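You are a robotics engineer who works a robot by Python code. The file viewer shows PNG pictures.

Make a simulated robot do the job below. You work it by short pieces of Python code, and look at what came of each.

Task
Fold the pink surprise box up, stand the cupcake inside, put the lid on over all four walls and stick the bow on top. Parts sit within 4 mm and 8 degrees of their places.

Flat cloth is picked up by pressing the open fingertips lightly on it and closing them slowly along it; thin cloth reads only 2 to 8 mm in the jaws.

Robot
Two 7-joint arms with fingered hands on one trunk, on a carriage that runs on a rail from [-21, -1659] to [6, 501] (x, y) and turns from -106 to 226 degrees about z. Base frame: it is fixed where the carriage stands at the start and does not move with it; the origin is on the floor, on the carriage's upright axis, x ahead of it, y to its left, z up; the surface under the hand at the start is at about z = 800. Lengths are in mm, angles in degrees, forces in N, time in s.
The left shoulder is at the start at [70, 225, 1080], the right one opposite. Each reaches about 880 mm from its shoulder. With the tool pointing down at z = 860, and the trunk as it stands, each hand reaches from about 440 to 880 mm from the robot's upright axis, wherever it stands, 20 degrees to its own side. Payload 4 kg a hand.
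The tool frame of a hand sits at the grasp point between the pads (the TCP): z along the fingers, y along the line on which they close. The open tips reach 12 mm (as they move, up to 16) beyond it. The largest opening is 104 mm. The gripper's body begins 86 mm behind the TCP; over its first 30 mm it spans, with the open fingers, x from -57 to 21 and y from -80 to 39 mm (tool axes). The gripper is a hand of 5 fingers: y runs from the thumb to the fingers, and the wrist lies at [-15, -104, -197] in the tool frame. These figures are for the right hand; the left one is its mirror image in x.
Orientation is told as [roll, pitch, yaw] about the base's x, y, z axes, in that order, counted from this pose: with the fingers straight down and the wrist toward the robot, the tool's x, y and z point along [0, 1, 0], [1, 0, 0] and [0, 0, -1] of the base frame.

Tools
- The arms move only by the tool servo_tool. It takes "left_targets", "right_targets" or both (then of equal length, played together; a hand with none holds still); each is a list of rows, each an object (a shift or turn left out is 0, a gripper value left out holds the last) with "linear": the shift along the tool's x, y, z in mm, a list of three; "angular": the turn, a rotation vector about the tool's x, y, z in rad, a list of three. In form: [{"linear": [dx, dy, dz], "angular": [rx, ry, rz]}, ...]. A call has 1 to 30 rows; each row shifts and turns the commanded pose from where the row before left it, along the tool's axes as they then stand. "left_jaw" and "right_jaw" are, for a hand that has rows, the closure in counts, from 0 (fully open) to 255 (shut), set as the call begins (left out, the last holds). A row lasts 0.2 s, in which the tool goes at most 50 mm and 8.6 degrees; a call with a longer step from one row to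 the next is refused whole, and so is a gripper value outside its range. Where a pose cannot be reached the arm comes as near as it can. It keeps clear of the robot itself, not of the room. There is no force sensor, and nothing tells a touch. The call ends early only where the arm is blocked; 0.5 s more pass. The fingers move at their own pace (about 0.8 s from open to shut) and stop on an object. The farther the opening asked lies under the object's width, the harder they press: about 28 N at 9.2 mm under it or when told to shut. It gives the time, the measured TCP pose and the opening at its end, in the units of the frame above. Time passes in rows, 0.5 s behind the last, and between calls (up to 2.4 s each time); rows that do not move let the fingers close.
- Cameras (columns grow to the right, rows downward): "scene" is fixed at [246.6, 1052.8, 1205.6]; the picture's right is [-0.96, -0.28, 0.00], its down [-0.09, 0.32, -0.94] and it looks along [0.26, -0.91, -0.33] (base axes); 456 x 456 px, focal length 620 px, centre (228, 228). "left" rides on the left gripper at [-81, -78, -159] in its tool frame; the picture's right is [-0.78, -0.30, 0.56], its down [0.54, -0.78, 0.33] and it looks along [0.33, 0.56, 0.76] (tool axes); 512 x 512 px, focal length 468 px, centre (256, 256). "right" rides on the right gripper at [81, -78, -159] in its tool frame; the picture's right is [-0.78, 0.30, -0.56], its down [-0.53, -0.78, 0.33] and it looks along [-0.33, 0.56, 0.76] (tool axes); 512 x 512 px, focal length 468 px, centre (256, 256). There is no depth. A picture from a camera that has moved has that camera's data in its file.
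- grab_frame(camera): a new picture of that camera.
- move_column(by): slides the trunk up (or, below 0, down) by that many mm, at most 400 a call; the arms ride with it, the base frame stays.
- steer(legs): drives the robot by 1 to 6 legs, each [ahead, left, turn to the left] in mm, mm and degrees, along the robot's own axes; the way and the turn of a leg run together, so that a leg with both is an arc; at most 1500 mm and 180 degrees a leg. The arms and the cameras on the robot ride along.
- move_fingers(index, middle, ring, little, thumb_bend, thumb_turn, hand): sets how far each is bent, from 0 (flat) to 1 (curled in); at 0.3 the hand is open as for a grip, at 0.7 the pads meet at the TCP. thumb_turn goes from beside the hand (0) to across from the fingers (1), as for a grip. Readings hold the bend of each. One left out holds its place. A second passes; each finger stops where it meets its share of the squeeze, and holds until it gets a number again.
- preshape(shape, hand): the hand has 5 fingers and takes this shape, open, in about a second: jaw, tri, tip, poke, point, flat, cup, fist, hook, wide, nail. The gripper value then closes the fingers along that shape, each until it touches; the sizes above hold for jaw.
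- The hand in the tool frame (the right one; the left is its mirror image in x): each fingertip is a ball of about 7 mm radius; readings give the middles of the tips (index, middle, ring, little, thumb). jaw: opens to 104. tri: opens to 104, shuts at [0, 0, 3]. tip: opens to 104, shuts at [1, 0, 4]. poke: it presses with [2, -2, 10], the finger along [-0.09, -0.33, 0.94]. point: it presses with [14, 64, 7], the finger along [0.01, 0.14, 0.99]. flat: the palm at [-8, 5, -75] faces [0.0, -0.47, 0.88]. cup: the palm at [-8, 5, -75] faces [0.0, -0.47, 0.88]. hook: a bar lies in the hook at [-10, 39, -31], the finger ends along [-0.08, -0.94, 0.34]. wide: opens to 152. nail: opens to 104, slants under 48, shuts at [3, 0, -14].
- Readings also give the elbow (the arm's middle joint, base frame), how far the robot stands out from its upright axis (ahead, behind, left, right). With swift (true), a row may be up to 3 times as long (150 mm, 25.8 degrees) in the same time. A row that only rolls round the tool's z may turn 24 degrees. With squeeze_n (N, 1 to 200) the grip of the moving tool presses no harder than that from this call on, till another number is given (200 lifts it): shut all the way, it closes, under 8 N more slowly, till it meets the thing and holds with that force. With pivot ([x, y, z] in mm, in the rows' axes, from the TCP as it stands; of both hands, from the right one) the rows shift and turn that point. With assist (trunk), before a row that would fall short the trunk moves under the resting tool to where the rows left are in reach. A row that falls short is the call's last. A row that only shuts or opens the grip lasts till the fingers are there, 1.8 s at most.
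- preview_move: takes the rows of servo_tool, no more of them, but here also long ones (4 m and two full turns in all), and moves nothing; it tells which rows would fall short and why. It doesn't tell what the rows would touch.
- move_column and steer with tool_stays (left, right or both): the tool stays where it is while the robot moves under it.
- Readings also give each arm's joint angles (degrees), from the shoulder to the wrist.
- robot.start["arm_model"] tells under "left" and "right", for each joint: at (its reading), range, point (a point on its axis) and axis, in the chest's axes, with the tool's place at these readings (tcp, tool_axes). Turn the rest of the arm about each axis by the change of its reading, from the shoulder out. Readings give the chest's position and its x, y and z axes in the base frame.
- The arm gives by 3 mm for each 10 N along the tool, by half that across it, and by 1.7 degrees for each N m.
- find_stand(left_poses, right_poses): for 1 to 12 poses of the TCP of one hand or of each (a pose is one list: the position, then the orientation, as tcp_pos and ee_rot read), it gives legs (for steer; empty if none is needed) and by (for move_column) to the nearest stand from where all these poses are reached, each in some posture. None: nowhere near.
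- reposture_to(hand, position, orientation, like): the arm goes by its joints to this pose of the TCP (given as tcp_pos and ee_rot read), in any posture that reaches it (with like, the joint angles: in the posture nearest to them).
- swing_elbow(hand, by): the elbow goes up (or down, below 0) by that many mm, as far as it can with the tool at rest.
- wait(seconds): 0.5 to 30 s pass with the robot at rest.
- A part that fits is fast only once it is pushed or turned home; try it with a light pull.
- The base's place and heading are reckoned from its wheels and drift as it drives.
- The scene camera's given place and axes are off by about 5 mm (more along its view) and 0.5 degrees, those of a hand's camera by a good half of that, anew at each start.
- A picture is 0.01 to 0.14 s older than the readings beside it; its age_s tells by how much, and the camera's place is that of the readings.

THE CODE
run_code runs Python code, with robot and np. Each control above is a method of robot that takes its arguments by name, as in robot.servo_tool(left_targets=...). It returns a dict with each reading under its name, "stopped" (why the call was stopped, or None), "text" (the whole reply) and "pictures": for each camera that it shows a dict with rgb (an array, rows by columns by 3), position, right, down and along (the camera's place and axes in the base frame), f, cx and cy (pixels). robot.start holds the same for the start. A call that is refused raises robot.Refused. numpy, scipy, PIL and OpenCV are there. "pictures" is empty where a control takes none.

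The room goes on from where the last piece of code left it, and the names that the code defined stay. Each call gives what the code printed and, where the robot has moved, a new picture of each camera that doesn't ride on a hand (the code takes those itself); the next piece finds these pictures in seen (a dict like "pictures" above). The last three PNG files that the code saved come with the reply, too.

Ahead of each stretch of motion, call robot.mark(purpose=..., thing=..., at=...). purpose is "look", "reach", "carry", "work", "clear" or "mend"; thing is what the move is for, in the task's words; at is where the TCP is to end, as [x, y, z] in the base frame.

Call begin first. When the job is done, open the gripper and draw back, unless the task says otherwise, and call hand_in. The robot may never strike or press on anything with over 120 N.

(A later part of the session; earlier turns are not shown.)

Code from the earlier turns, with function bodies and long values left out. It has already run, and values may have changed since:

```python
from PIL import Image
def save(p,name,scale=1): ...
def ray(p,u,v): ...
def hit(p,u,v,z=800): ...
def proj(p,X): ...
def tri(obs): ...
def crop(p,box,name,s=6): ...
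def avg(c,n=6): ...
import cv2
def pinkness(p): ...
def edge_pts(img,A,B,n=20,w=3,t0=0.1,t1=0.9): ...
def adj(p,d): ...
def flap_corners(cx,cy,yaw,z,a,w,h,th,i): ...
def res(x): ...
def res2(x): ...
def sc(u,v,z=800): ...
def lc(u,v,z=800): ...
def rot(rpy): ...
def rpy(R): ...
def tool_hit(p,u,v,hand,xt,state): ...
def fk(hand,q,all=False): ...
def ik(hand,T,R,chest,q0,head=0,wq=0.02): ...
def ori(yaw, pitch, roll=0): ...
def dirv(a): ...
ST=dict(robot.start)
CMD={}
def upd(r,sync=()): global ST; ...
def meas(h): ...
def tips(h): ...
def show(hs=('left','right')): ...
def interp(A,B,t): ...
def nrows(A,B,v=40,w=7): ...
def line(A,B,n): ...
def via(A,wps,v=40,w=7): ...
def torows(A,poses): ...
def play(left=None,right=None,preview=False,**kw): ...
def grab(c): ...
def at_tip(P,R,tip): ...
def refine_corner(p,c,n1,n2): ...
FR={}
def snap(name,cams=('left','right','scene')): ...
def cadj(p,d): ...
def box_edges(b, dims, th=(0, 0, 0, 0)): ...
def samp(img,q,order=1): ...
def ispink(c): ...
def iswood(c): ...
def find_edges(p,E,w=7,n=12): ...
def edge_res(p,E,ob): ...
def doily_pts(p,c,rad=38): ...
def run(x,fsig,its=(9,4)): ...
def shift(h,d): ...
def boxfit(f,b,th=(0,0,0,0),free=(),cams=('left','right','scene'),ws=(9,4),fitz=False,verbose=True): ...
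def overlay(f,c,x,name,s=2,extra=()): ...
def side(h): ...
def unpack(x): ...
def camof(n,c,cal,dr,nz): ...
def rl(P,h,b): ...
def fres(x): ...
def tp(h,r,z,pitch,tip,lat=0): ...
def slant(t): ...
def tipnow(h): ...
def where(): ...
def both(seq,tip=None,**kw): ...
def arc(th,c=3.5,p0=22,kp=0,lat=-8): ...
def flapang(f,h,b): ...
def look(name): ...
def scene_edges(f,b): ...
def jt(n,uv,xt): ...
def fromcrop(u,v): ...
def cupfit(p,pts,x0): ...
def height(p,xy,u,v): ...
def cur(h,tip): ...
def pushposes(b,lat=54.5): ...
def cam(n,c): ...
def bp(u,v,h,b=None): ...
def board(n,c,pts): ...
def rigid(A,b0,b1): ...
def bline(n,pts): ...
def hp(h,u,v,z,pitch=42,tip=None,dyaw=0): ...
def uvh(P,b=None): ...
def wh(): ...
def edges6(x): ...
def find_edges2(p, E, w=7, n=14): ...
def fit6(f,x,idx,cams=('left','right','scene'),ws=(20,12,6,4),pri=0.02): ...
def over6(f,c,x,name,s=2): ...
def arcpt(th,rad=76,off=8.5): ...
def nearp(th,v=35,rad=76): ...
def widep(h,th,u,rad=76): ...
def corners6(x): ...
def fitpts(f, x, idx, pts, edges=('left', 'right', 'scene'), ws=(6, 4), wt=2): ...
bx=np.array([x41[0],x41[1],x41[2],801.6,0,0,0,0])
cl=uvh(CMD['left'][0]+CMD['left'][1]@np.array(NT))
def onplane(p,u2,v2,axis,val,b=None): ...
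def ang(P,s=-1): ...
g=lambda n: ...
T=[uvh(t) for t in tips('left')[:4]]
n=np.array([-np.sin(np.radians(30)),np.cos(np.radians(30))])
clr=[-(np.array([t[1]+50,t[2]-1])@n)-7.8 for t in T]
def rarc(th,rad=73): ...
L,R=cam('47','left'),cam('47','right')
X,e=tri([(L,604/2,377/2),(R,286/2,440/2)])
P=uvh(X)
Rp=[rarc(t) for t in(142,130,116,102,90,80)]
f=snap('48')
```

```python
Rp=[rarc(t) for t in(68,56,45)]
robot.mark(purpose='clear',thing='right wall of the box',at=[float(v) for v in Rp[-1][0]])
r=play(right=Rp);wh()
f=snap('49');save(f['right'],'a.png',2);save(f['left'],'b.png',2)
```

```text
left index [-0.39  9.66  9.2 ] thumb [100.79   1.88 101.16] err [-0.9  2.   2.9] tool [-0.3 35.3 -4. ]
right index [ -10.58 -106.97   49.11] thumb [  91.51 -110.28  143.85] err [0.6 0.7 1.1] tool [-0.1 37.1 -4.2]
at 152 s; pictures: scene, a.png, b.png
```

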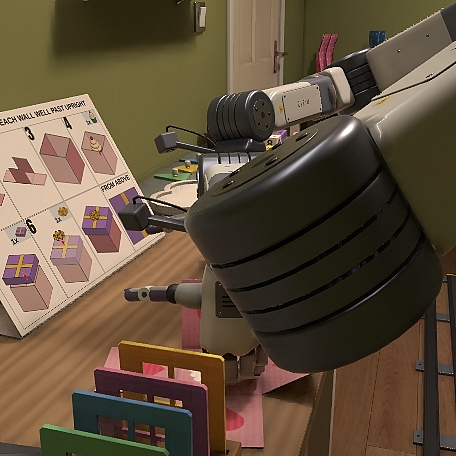

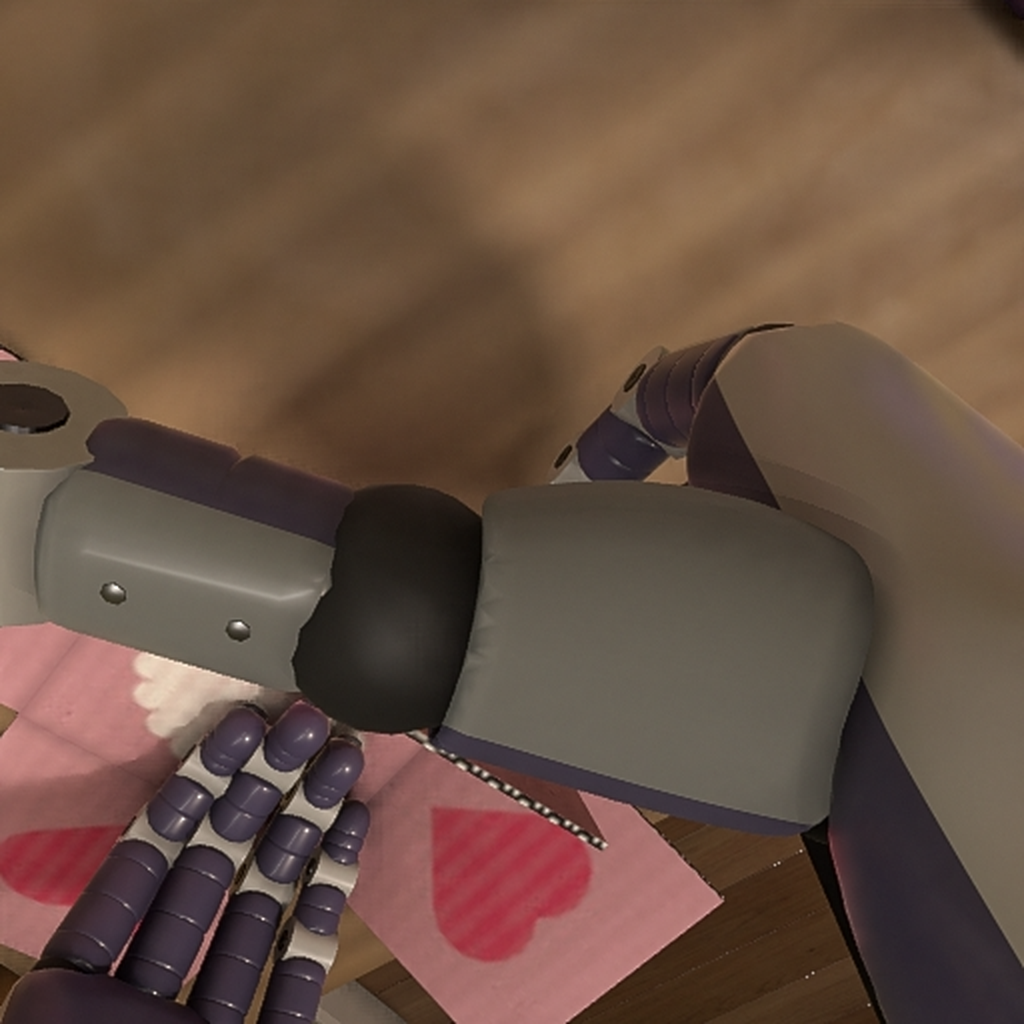

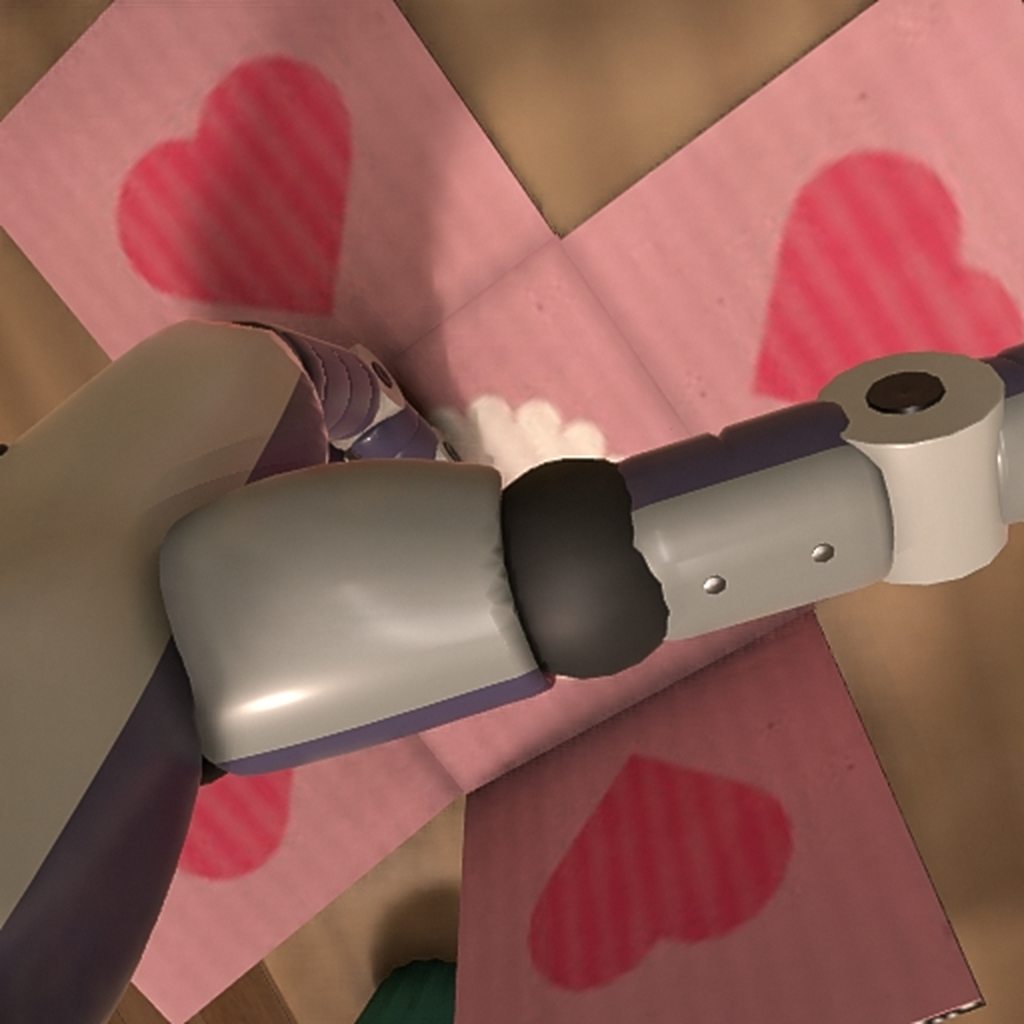

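```python
def onrad(p,u2,v2,s=-1,axis=1,L_=88.7,b=None,lo=50,hi=400):
    o,d=ray(p,u2/2,v2/2);ts=np.linspace(lo,hi,7001);Ps=np.array([uvh(o+d*t,b) for t in ts])
    e=np.hypot(s*Ps[:,axis]-50,Ps[:,2]-1)-L_;i=np.where(np.sign(e[1:])!=np.sign(e[:-1]))[0];return [Ps[j] for j in i]
L,R=cam('49','left'),cam('49','right')
for P in onrad(L,985,1004)+onrad(R,605,847): print(P,ang(P))
def rarc2(th):
    t=np.clip((th-128)/52,0,1);rad=73-13*t;p=58+5*np.clip((th-63)/70,0,1)-19*np.clip((th-148)/32,0,1)
    r_,z=arcpt(th,rad,8.7);return hp('right',-10+5*np.clip((th-63)/87,0,1),-r_,z,p,dyaw=1.3)
ths=[62,76,90,103,116,128,139,147,150,153,160,167,174,180,181]
Rp=[rarc2(t) for t in ths]
lp=lambda v,z:hp('left',cl[0],v,z,47,dyaw=1.3)
Lp=[CMD['left']]*8+[lp(13,11.5),lp(35,13),lp(60,13),lp(72,11),lp(72,7),lp(72,5)]
play(left=Lp,right=Rp,preview=True)
robot.mark(purpose='work',thing='right wall of the box',at=[float(v) for v in Rp[-1][0]])
r=play(left=Lp,right=Rp);wh()
f=snap('50');save(f['right'],'a.png',2);save(f['left'],'b.png',2)
```

```text
[ 50.36 -76.31  85.72] 72.74774208641483
[  37.69 -132.82   32.72] 20.96012135413477
[-50.68 -74.49  86.26] 73.97058321661453
every row is in reach
left fingertips at the last pose, as now bent (base frame): [[416.0, 506.0, 807.0], [409.0, 489.0, 812.0], [392.0, 489.0, 811.0], [373.0, 502.0, 810.0], [517.0, 525.0, 898.0]]
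right fingertips at the last pose, as now bent (base frame): [[427.0, 446.0, 811.0], [419.0, 443.0, 871.0], [404.0, 435.0, 879.0], [395.0, 429.0, 884.0], [521.0, 489.0, 904.0]]
left index [-1.13 73.16  9.45] thumb [ 99.43  64.6  101.97] err [-2.1  1.7  2.3] tool [-0.7 36.1 -4.4]
right index [-4.25 11.23 37.49] thumb [ 95.53  23.4  118.08] err [-0.3 -6.3 13.2] tool [ 1.3 22.4 -8.8]
at 155 s; pictures: scene, a.png, b.png
```

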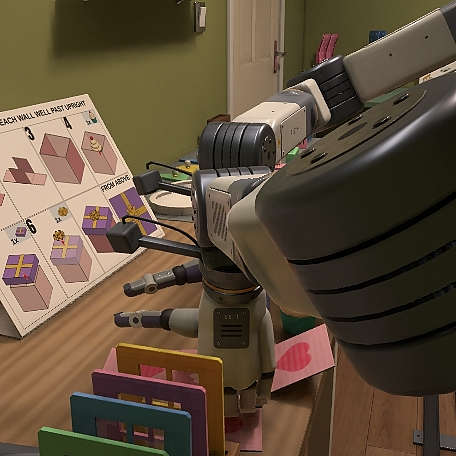

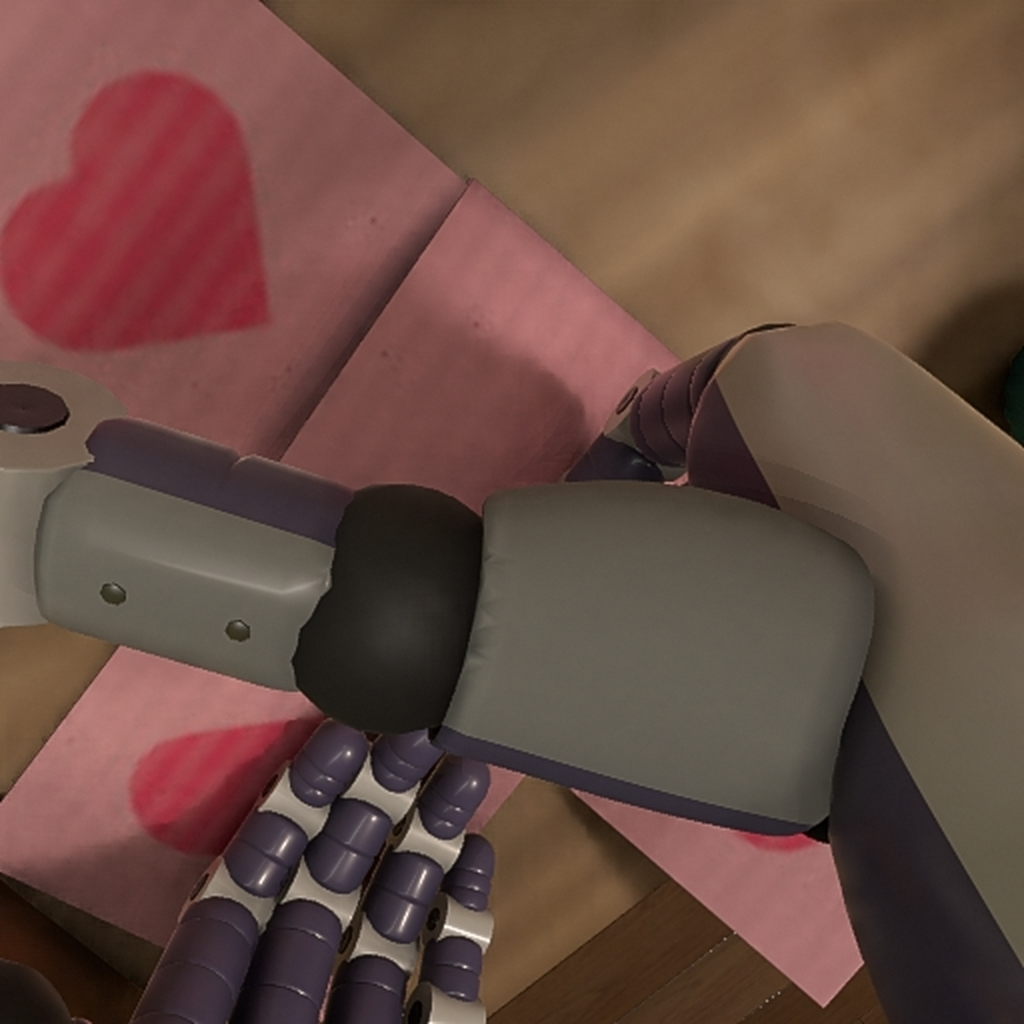

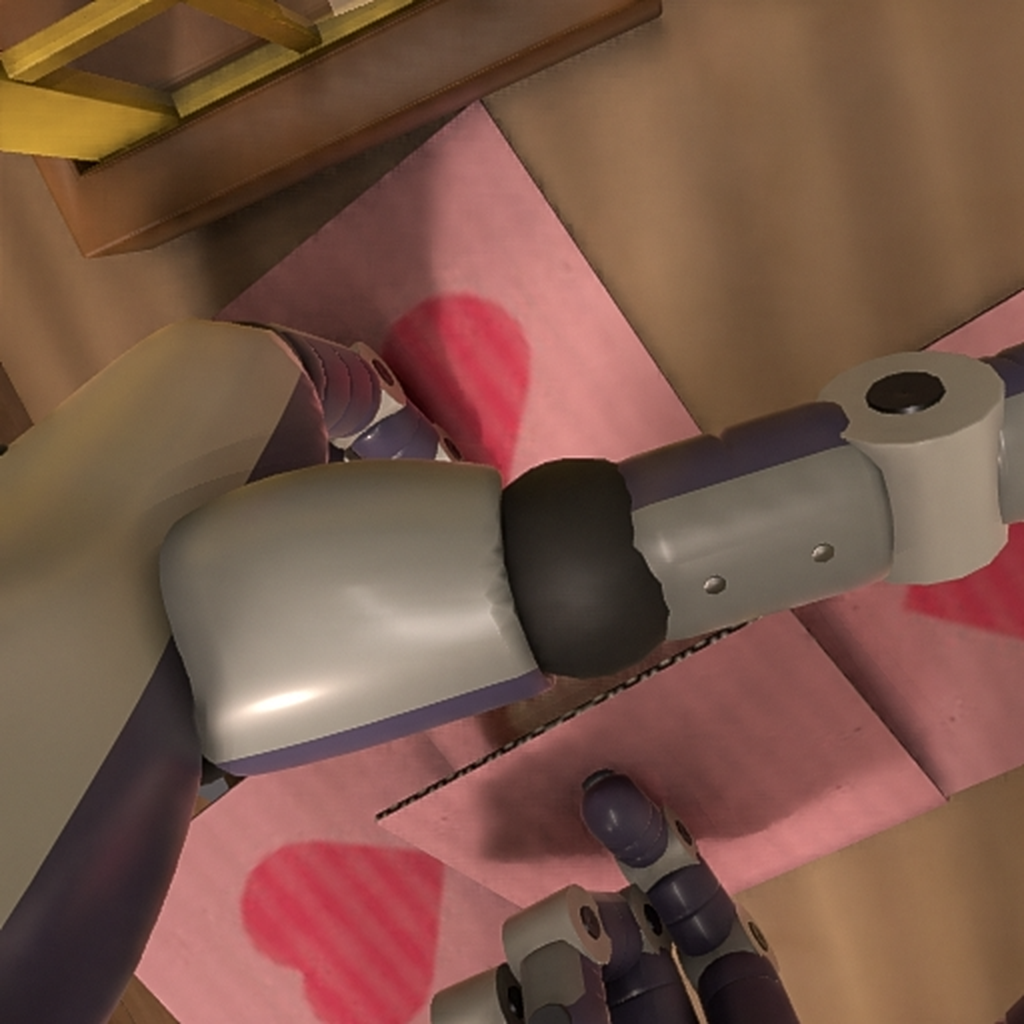

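```python
L,R=cam('50','left'),cam('50','right')
for P in onrad(L,378,818): print(P,ang(P))
print(uvh(hit(L,948/2,798/2,801)),uvh(hit(R,471/2,179/2,801)),uvh(hit(L,479/2,100/2,801.5)))
def rarc3(th,p):
    r_,z=arcpt(th,62+11*np.clip((155-th)/30,0,1),8.7);return hp('right',-5-5*(155-th)/80,-r_,z,p,dyaw=1.3)
Rp=[rarc2(170),rarc3(158,50),rarc3(146,54),rarc3(132,58),rarc3(117,60),rarc3(102,60),rarc3(88,59),rarc3(76,58),rarc3(68,58)]
robot.mark(purpose='clear',thing='right wall of the box',at=[float(v) for v in Rp[-1][0]])
r=play(right=Rp);wh()
f=snap('51');save(f['right'],'a.png',2);save(f['left'],'b.png',2)
```

```text
[-52.78  32.48  33.7 ] 158.37630245810158
[-141.76  -19.45  -82.25] 249.8493921260294
[ 49.69 -47.89   1.  ] [ 49.58 -49.55   1.  ] [ 52.02 141.66   1.5 ]
left index [ 0.45 72.22  9.19] thumb [103.38  65.05  99.92] err [-0.3  0.8  2.1] tool [-0.7 36.1 -4.4]
right index [ -9.85 -84.52  67.18] thumb [ 92.08 -90.01 161.78] err [0.4 0.6 0.4] tool [ 0.2 37.1 -4. ]
at 157 s; pictures: scene, a.png, b.png
```

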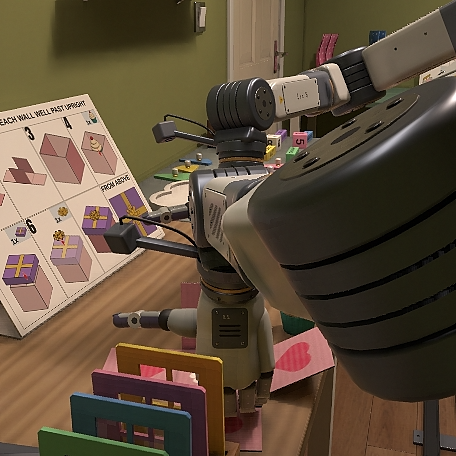

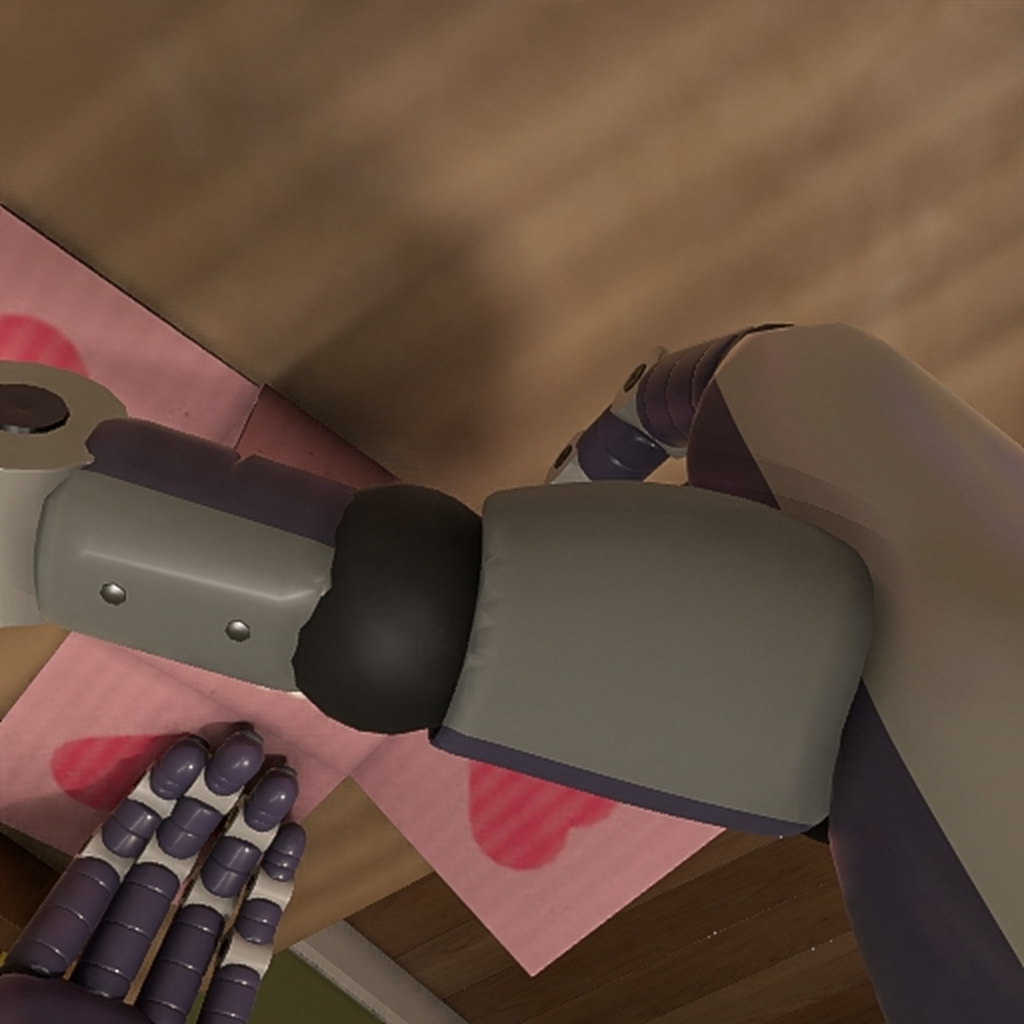

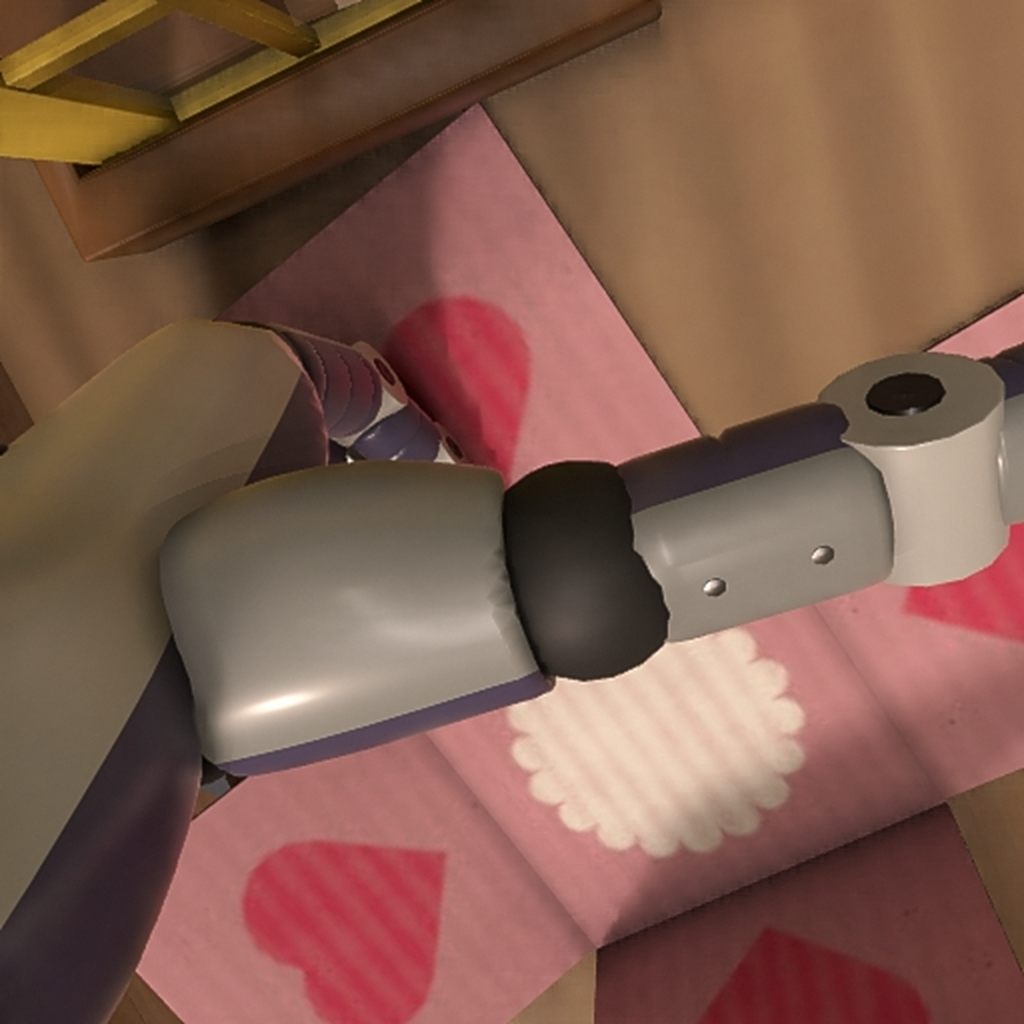

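```python
L,R=cam('51','left'),cam('51','right')
for P in(onplane(L,596,1023,0,-50.6),onplane(L,1023,985,0,50.6),onplane(R,236,448,0,50.6)):print(P,ang(P))
crop(FR['51']['left'],(270,380,512,512),'a.png',5);crop(FR['51']['right'],(90,170,220,260),'b.png',8);crop(FR['51']['scene'],(150,260,260,360),'c.png',8)
```

```text
[-50.6  -48.68  21.15] 93.74406891975855
[ 50.6  -42.22  58.29] 97.73639471121864
[ 50.6  -54.91  53.75] 84.67804299999838
at 157 s; pictures: a.png, b.png, c.png
```

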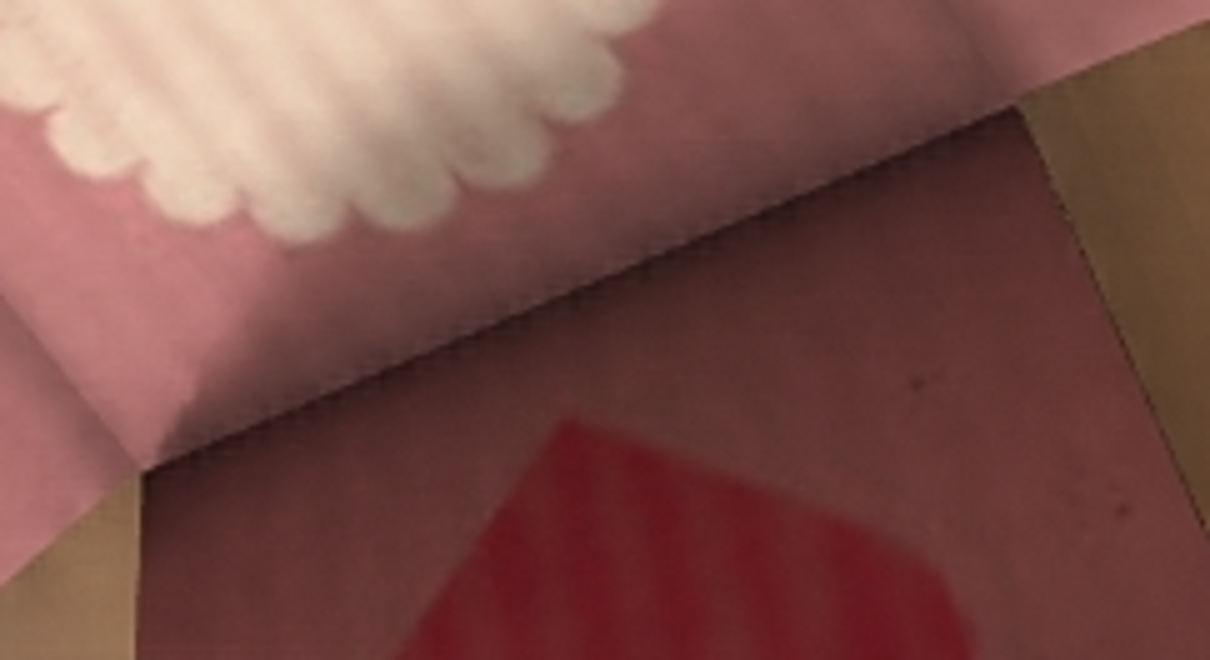

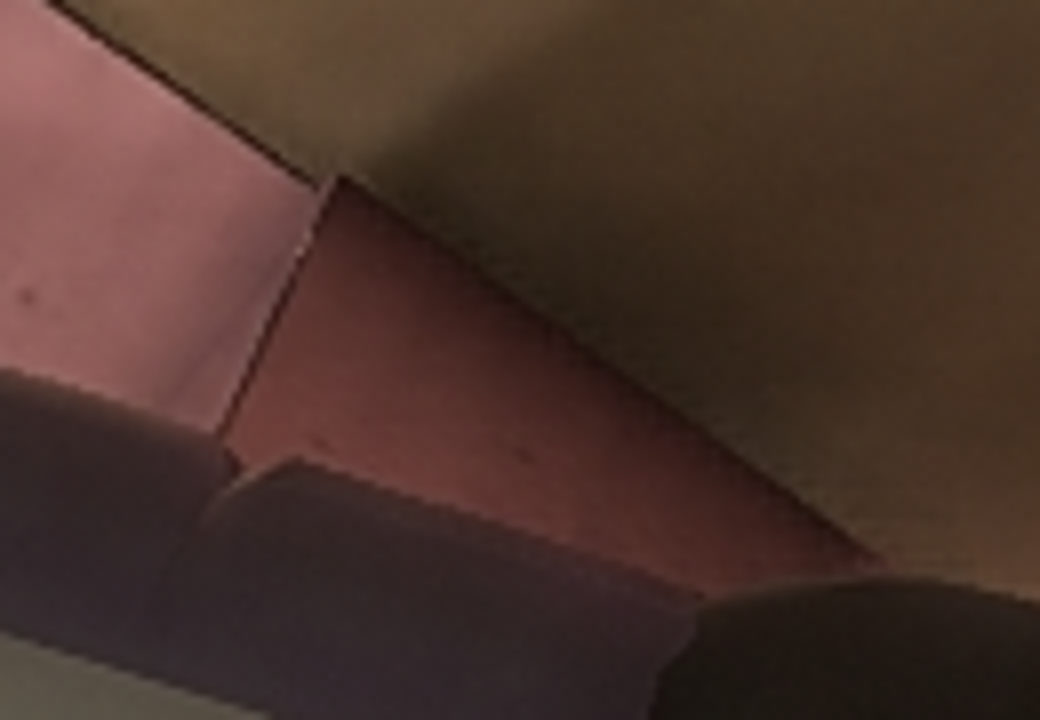

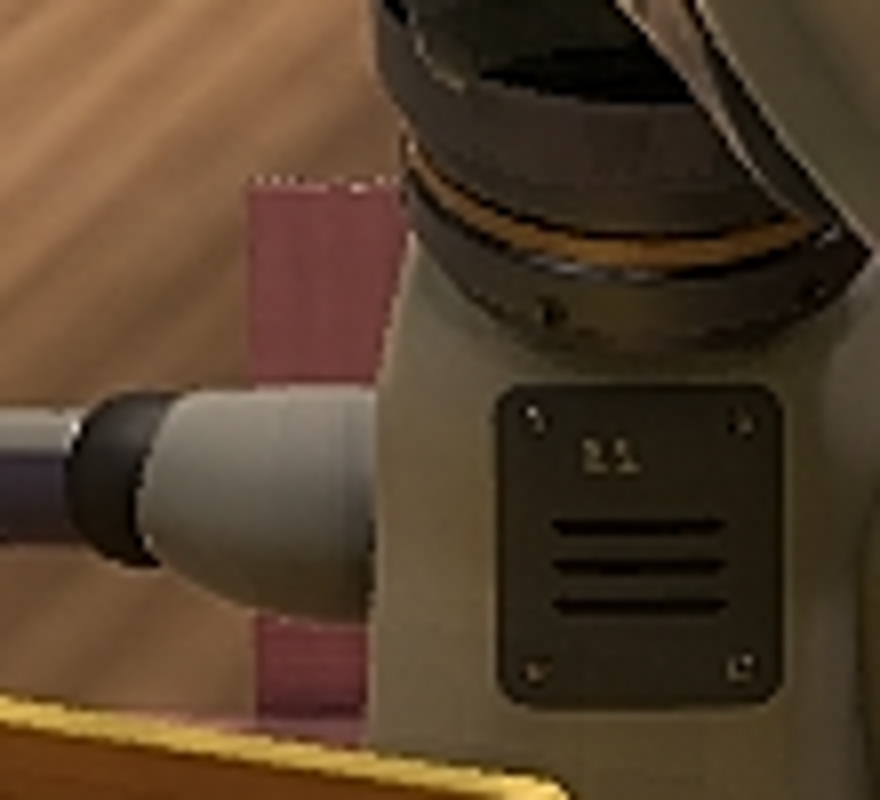

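```python
def wallpt(p,u2,v2,th,s=-1,off=0.8):
    # point of the inner face of a wide wall at angle th: (u, radius)
    o,d=ray(p,u2/2,v2/2);o1=uvh(o);d1=uvh(o+d)-o1;t=np.radians(th)
    H=np.array([0,s*49.6,0.8]);e=np.array([0,s*np.cos(t),np.sin(t)]);n=np.array([0,-s*np.sin(t),np.cos(t)])
    k=((H+n*off-o1)@n)/(d1@n);P=o1+k*d1;return P[0],(P-H)@e
for n,pt,th in(('49',(632,755),73.3),('48',(629,749),80),('43',(625,751),82.2),('44',(638,764),63.1)): print(n,wallpt(cam(n,'left'),*pt,th))
for th in(75,80,85,90,95): print(th,wallpt(cam('51','left'),767,928,th))
S=cam('51','scene')
for th in(73.3,80,82.2,85,90,95):
    t=np.radians(th);print(th,proj(S,bp(50,-49.6-88.7*np.cos(t),0.8+88.7*np.sin(t))))
ims=[np.asarray(FR[n]['scene']['rgb']).astype(np.uint8)[270:300,172:202] for n in('49','48','43','51','41')]
Image.fromarray(cv2.resize(np.hstack(ims),None,fx=10,fy=10,interpolation=cv2.INTER_CUBIC)).save('a.png')
for n in('49','48','43','51','41'):
    im=np.asarray(FR[n]['scene']['rgb']).astype(float)[272:304,183:188].mean(1);print(n,np.round(im[:,1]/im[:,0],2))
```

```text
49 (np.float64(0.9543397097262272), np.float64(15.138738000802297))
48 (np.float64(1.365286331660144), np.float64(15.079024813028814))
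43 (np.float64(0.6196178777477428), np.float64(14.994482733666372))
44 (np.float64(0.7643802858250837), np.float64(15.210667784421336))
75 (np.float64(-2.1957112628583246), np.float64(9.844523519492146))
80 (np.float64(-1.8328629922690283), np.float64(10.590182533568727))
85 (np.float64(-1.4105242474376922), np.float64(11.534158077287124))
90 (np.float64(-0.905249370830802), np.float64(12.746530189495967))
95 (np.float64(-0.2805809187801316), np.float64(14.337724910104622))
73.3 [182.18 280.15]
80 [181.37 281.7 ]
82.2 [181.1  282.43]
85 [180.75 283.5 ]
90 [180.13 285.86]
95 [179.51 288.76]
49 [0.72 0.73 0.73 0.73 0.73 0.73 0.69 0.69 0.57 0.61 0.62 0.84 0.91 0.93
 0.93 0.93 0.93 0.92 0.92 0.93 0.93 0.93 0.92 0.91 0.9  0.9  0.89 0.88
 0.85 0.83 0.8  0.78]
48 [0.72 0.73 0.73 0.72 0.73 0.73 0.73 0.74 0.66 0.61 0.58 0.83 0.9  0.92
 0.93 0.92 0.92 0.93 0.93 0.93 0.93 0.93 0.93 0.92 0.91 0.9  0.89 0.88
 0.86 0.83 0.79 0.78]
43 [0.72 0.72 0.73 0.72 0.73 0.73 0.74 0.72 0.7  0.69 0.58 0.7  0.89 0.92
 0.93 0.93 0.92 0.93 0.93 0.93 0.93 0.94 0.93 0.92 0.92 0.91 0.9  0.89
 0.87 0.86 0.82 0.8 ]
51 [0.72 0.72 0.73 0.73 0.73 0.73 0.73 0.73 0.73 0.72 0.71 0.65 0.53 0.55
 0.55 0.55 0.55 0.55 0.55 0.56 0.56 0.56 0.56 0.56 0.56 0.55 0.55 0.56
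 0.56 0.55 0.55 0.55]
41 [0.72 0.73 0.73 0.73 0.75 0.8  0.88 0.92 0.92 0.93 0.93 0.93 0.93 0.93
 0.93 0.93 0.92 0.92 0.9  0.89 0.88 0.86 0.83 0.8  0.78 0.76 0.74 0.71
 0.69 0.54 0.46 0.48]
at 157 s; pictures: a.png
```

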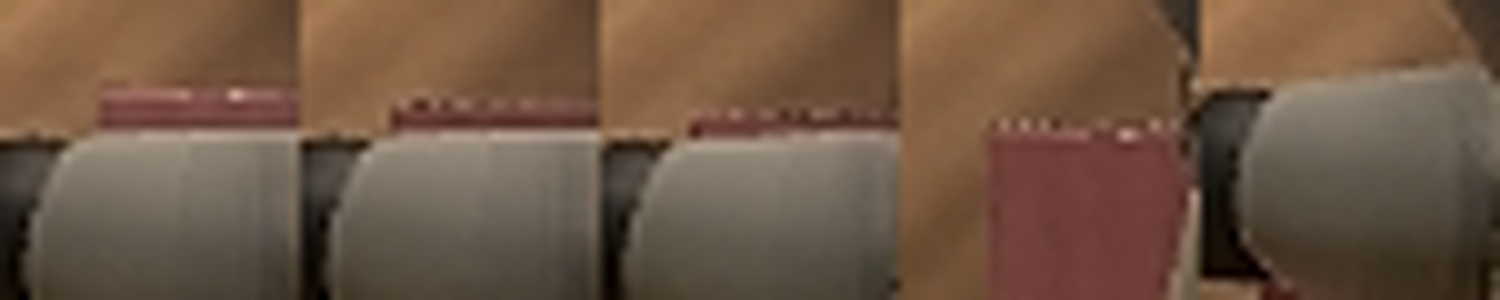

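```python
DIMS=np.array([50.,48.6,140.,140.])
x51=np.array([bx[0],bx[1],bx[2],801.5,0,0,0,0,27.3,85.])
x51=fit6(FR['51'],x51,[0,1,2,8],cams=('left','right'),ws=(8,5,4))
over6(FR['51'],'left',x51,'a.png');over6(FR['51'],'right',x51,'b.png')
b51=x51[:3].copy()
L,R=cam('51','left'),cam('51','right')
print(uvh(hit(L,299,474,801.6),b51),uvh(hit(L,473,401,801.6),b51),uvh(hit(R,132.5,192,800),b51),uvh(hit(L,239.3,51.5,801.6),b51))
print(onplane(R,234.5,449,0,50,b51))
```

```text
[434.44 440.4   13.82 801.5    0.     0.     0.     0.    27.42  85.  ] {'left': (29, 0.22), 'right': (49, 0.19)}
[-48.49 -48.61   1.6 ] [ 50.14 -48.72   1.6 ] [ 50.34 -50.19   0.  ] [ 49.93 138.95   1.6 ]
[ 50.   -50.71  41.49]
at 157 s; pictures: a.png, b.png
```

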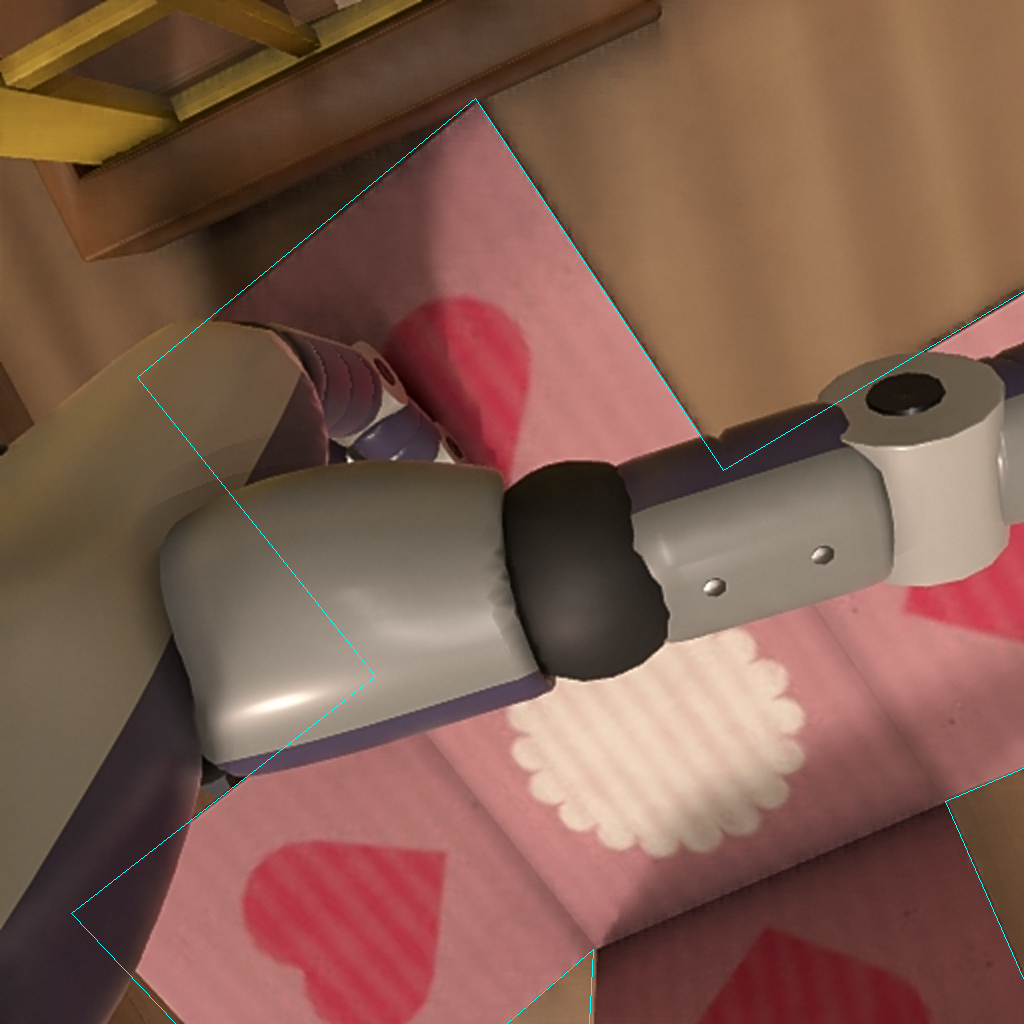

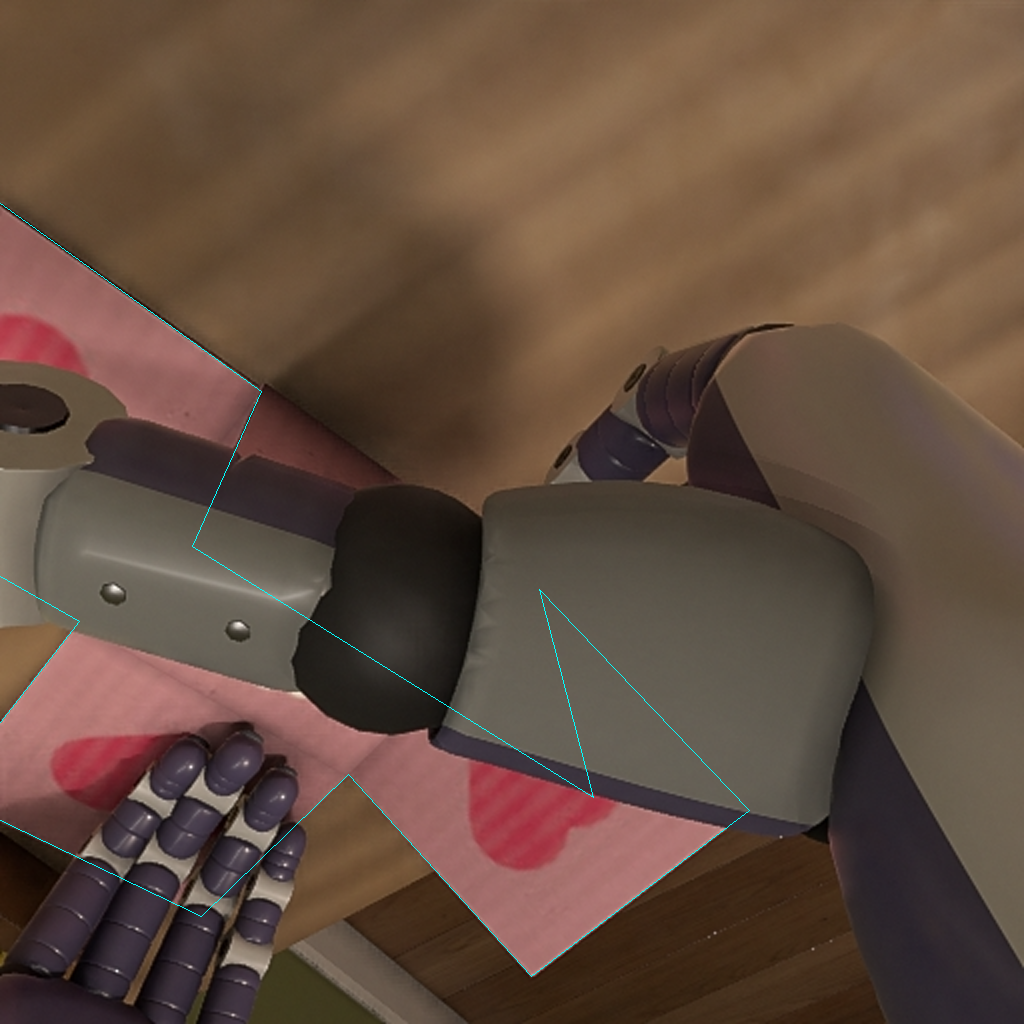

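```python
bold=bx.copy();bx=np.array([x51[0],x51[1],x51[2],801.6,0,0,0,0])
for th in(75,80,85,90): print(th,wallpt(cam('51','left'),767,928,th))
for th in(78,80,82,85,90):
    t=np.radians(th);print(th,proj(S,bp(50,-49.6-88.7*np.cos(t),0.8+88.7*np.sin(t))))
for P in onrad(cam('50','left'),378,818): print(P,ang(P))
# scene rows, sub-pixel
for n in('49','48','43','51'):
    im=np.asarray(FR[n]['scene']['rgb']).astype(float)[274:288,184:198].mean(1);print(n,np.round(im[:,0]),np.round(im[:,1]))
# has the rack moved?
for n in('0','40','41','50','51'):
    im=np.asarray(FR[n]['scene']['rgb']).astype(np.uint8)[335:400,85:190]
    g_=cv2.cvtColor(im,cv2.COLOR_RGB2GRAY).astype(np.float32)
    if n=='0': g0_=g_;continue
    W=np.eye(2,3,dtype=np.float32);cc,W=cv2.findTransformECC(g0_[15:,:70],g_[15:,:70],W,cv2.MOTION_TRANSLATION,(3,100,1e-6),None,3);print(n,W[:,2])
```

```text
75 (np.float64(-0.4656414952561079), np.float64(13.146968306037351))
80 (np.float64(-0.0017168955315725043), np.float64(14.110381310716331))
85 (np.float64(0.5367099900535521), np.float64(15.333724689118307))
90 (np.float64(1.178962949230879), np.float64(16.907910938122864))
78 [181.93 282.02]
80 [181.64 282.59]
82 [181.35 283.25]
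85 [180.92 284.41]
90 [180.19 286.78]
[-50.01  30.31  38.7 ] 154.84975209156647
[-143.6   -26.53  -84.53] 254.65514289591036
49 [127. 126. 124. 125. 123. 158. 119. 123. 103. 171. 150. 141. 136. 130.] [ 93.  92.  90.  89.  83. 111.  69.  76.  65. 148. 137. 130. 126. 121.]
48 [126. 124. 120. 120. 117. 120. 122. 107.  91. 170. 148. 140. 134. 130.] [ 91.  89.  86.  87.  84.  87.  85.  66.  55. 147. 134. 129. 124. 120.]
43 [124. 121. 118. 114. 111. 110. 113. 114.  96. 142. 158. 140. 135. 130.] [ 90.  88.  85.  83.  80.  79.  81.  78.  58. 113. 141. 129. 124. 120.]
51 [125. 122. 119. 117. 114. 112. 111. 111. 120. 133. 108. 114. 114. 113.] [91. 89. 86. 84. 82. 81. 80. 80. 84. 89. 59. 63. 63. 63.]
40 [0.07 0.11]
41 [0.05 0.21]
50 [-2.34  2.64]
51 [-2.25  2.65]
at 157 s; pictures: none, as the robot has not moved
```

```python
print([(n,FR[n]['st']['time_s']) for n in FR if n[0] in '345'])
TT=[(132.6,10),(134.7,98),(135.3,98),(136.2,63),(136.8,63),(138.8,109),(140.0,109),(141.0,125),(142.1,125),(143.1,82),(143.5,82),(143.9,63),(146.0,63),(147.0,118),(147.5,118),(148.7,148.3),(149.2,148.3),(150.4,80),(151,73),(152.4,73),(153.6,147),(154.1,155),(155.7,155),(156.9,84)]
def simc(TT,Y,tau,r=0,mode=0,marks=(144,151.5,157)):
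    t=np.arange(TT[0][0],TT[-1][0]+.2,.01);th=np.interp(t,*np.array(TT).T);o=[]
    for ti,a in zip(t,th):
        e=(a-r-Y) if mode==0 else (Y*a-r)
        if e>0:r+=e*.01/tau
        o.append(r)
    return [round(float(np.interp(m,t,o)),1) for m in marks]
TN=[(117.0,15),(118.1,62),(118.7,62),(119.5,30),(121,27)]
for mode,Ys in((0,(0,10,20,30,40,50,60,65,70)),(1,(.55,.58,.6,.65,.7,.8))):
    for Y in Ys:
        taus=np.geomspace(.1,40,60);e=[abs(simc(TT,Y,tau,mode=mode)[2]-84.3)+abs(simc(TT,Y,tau,mode=mode)[1]-73.3) for tau in taus];tau=taus[np.argmin(e)]
        nxt=[simc([(0,84),(1,155),(1+d,155),(2+d,84)],Y,tau,84.3,mode,(2+d,))[0] for d in(.5,1.5,4)]
        print(mode,Y,round(tau,2),simc(TT,Y,tau,mode=mode),'near',simc(TN,Y,tau,mode=mode,marks=(121,)),'next',nxt)
```

```text
[('3', 33.2), ('4', 35.0), ('5', 36.5), ('30', 114.5), ('31', 115.7), ('32', 118.4), ('33', 119.8), ('34', 120.9), ('35', 125.6), ('36', 127.1), ('37', 128.7), ('38', 131.8), ('39', 135.0), ('40', 136.5), ('41', 139.1), ('42', 141.2), ('43', 143.4), ('44', 144.2), ('45', 145.5), ('45b', 145.5), ('46', 147.1), ('47', 148.7), ('48', 150.4), ('49', 151.5), ('50', 155.1), ('51', 157.3)]
0 0 14.49 [50.2, 69.9, 86.9] near [9.5] next [91.0, 95.2, 104.4]
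0 10 11.83 [51.3, 69.4, 86.6] near [8.4] next [90.7, 94.9, 104.3]
0 20 9.65 [51.3, 69.0, 86.1] near [6.5] next [90.1, 94.4, 103.5]
0 30 7.88 [50.1, 67.5, 84.4] near [4.9] next [89.3, 93.5, 101.9]
0 40 5.81 [50.6, 67.8, 84.7] near [3.8] next [88.7, 92.8, 100.4]
0 50 3.16 [55.9, 72.8, 89.5] near [2.8] next [88.7, 93.0, 99.5]
0 60 1.72 [56.2, 72.8, 88.6] near [0.6] next [87.6, 90.8, 94.0]
0 65 1.14 [55.3, 72.7, 87.1] near [0.0] next [86.5, 88.5, 89.8]
0 70 0.62 [53.7, 73.2, 84.5] near [0.0] next [84.7, 84.9, 85.0]
1 0.55 1.55 [64.3, 73.7, 82.3] near [21.5] next [84.6, 84.9, 85.2]
1 0.58 2.33 [64.0, 74.2, 83.8] near [18.3] next [85.6, 87.1, 88.9]
1 0.6 3.16 [62.0, 73.1, 83.5] near [16.2] next [86.0, 87.9, 90.7]
1 0.65 4.74 [59.0, 72.0, 83.8] near [14.2] next [86.9, 89.5, 94.0]
1 0.7 5.81 [58.5, 72.8, 85.8] near [13.5] next [88.0, 91.1, 97.1]
1 0.8 8.72 [55.0, 71.1, 86.0] near [11.5] next [89.2, 92.9, 100.5]
at 157 s; pictures: none, as the robot has not moved
```

```python
def rarc4(th):
    r_,z=arcpt(th,73,8.7);return hp('right',-8+4*np.clip((th-63)/87,0,1),-r_,z,58+3*np.clip((th-63)/70,0,1),dyaw=2)
ths=[82,97,112,126,139,149,155]+[156.5]*8+[148,134,119,104,90,78]
Rp=[rarc4(t) for t in ths]
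Lp=[shift('left',[0,0,-1.2])]
robot.mark(purpose='work',thing='right wall of the box',at=[float(v) for v in rarc4(156.5)[0]])
r=play(left=Lp,right=Rp);wh()
f=snap('52')
x52=fit6(f,x51,[0,1,2,8],cams=('left','right'),ws=(8,5,4));bx[:3]=x52[:3]
over6(f,'left',x52,'a.png');over6(f,'right',x52,'b.png');crop(f['left'],(330,430,460,512),'c.png',8)
im=np.asarray(f['scene']['rgb']).astype(float)[274:292,184:198].mean(1);print(np.round(im[:,1]))
```

```text
left index [-1.17 70.45  9.77] thumb [100.41  64.14 101.36] err [-0.7  3.4  2.9] tool [-0.9 34.8 -4.3]
right index [ -7.93 -74.28  71.72] thumb [ 94.   -79.17 166.35] err [-0.8 -0.7 -0.4] tool [ 0.2 37.1 -4. ]
[435.15 440.14  13.92 801.5    0.     0.     0.     0.    28.25  85.  ] {'left': (31, 0.65), 'right': (48, 0.39)}
[ 91.  89.  86.  84.  81.  81.  80.  81.  81.  79. 106.  58.  58.  59.
  58.  59.  58.  58.]
at 162 s; pictures: scene, a.png, b.png, c.png
```

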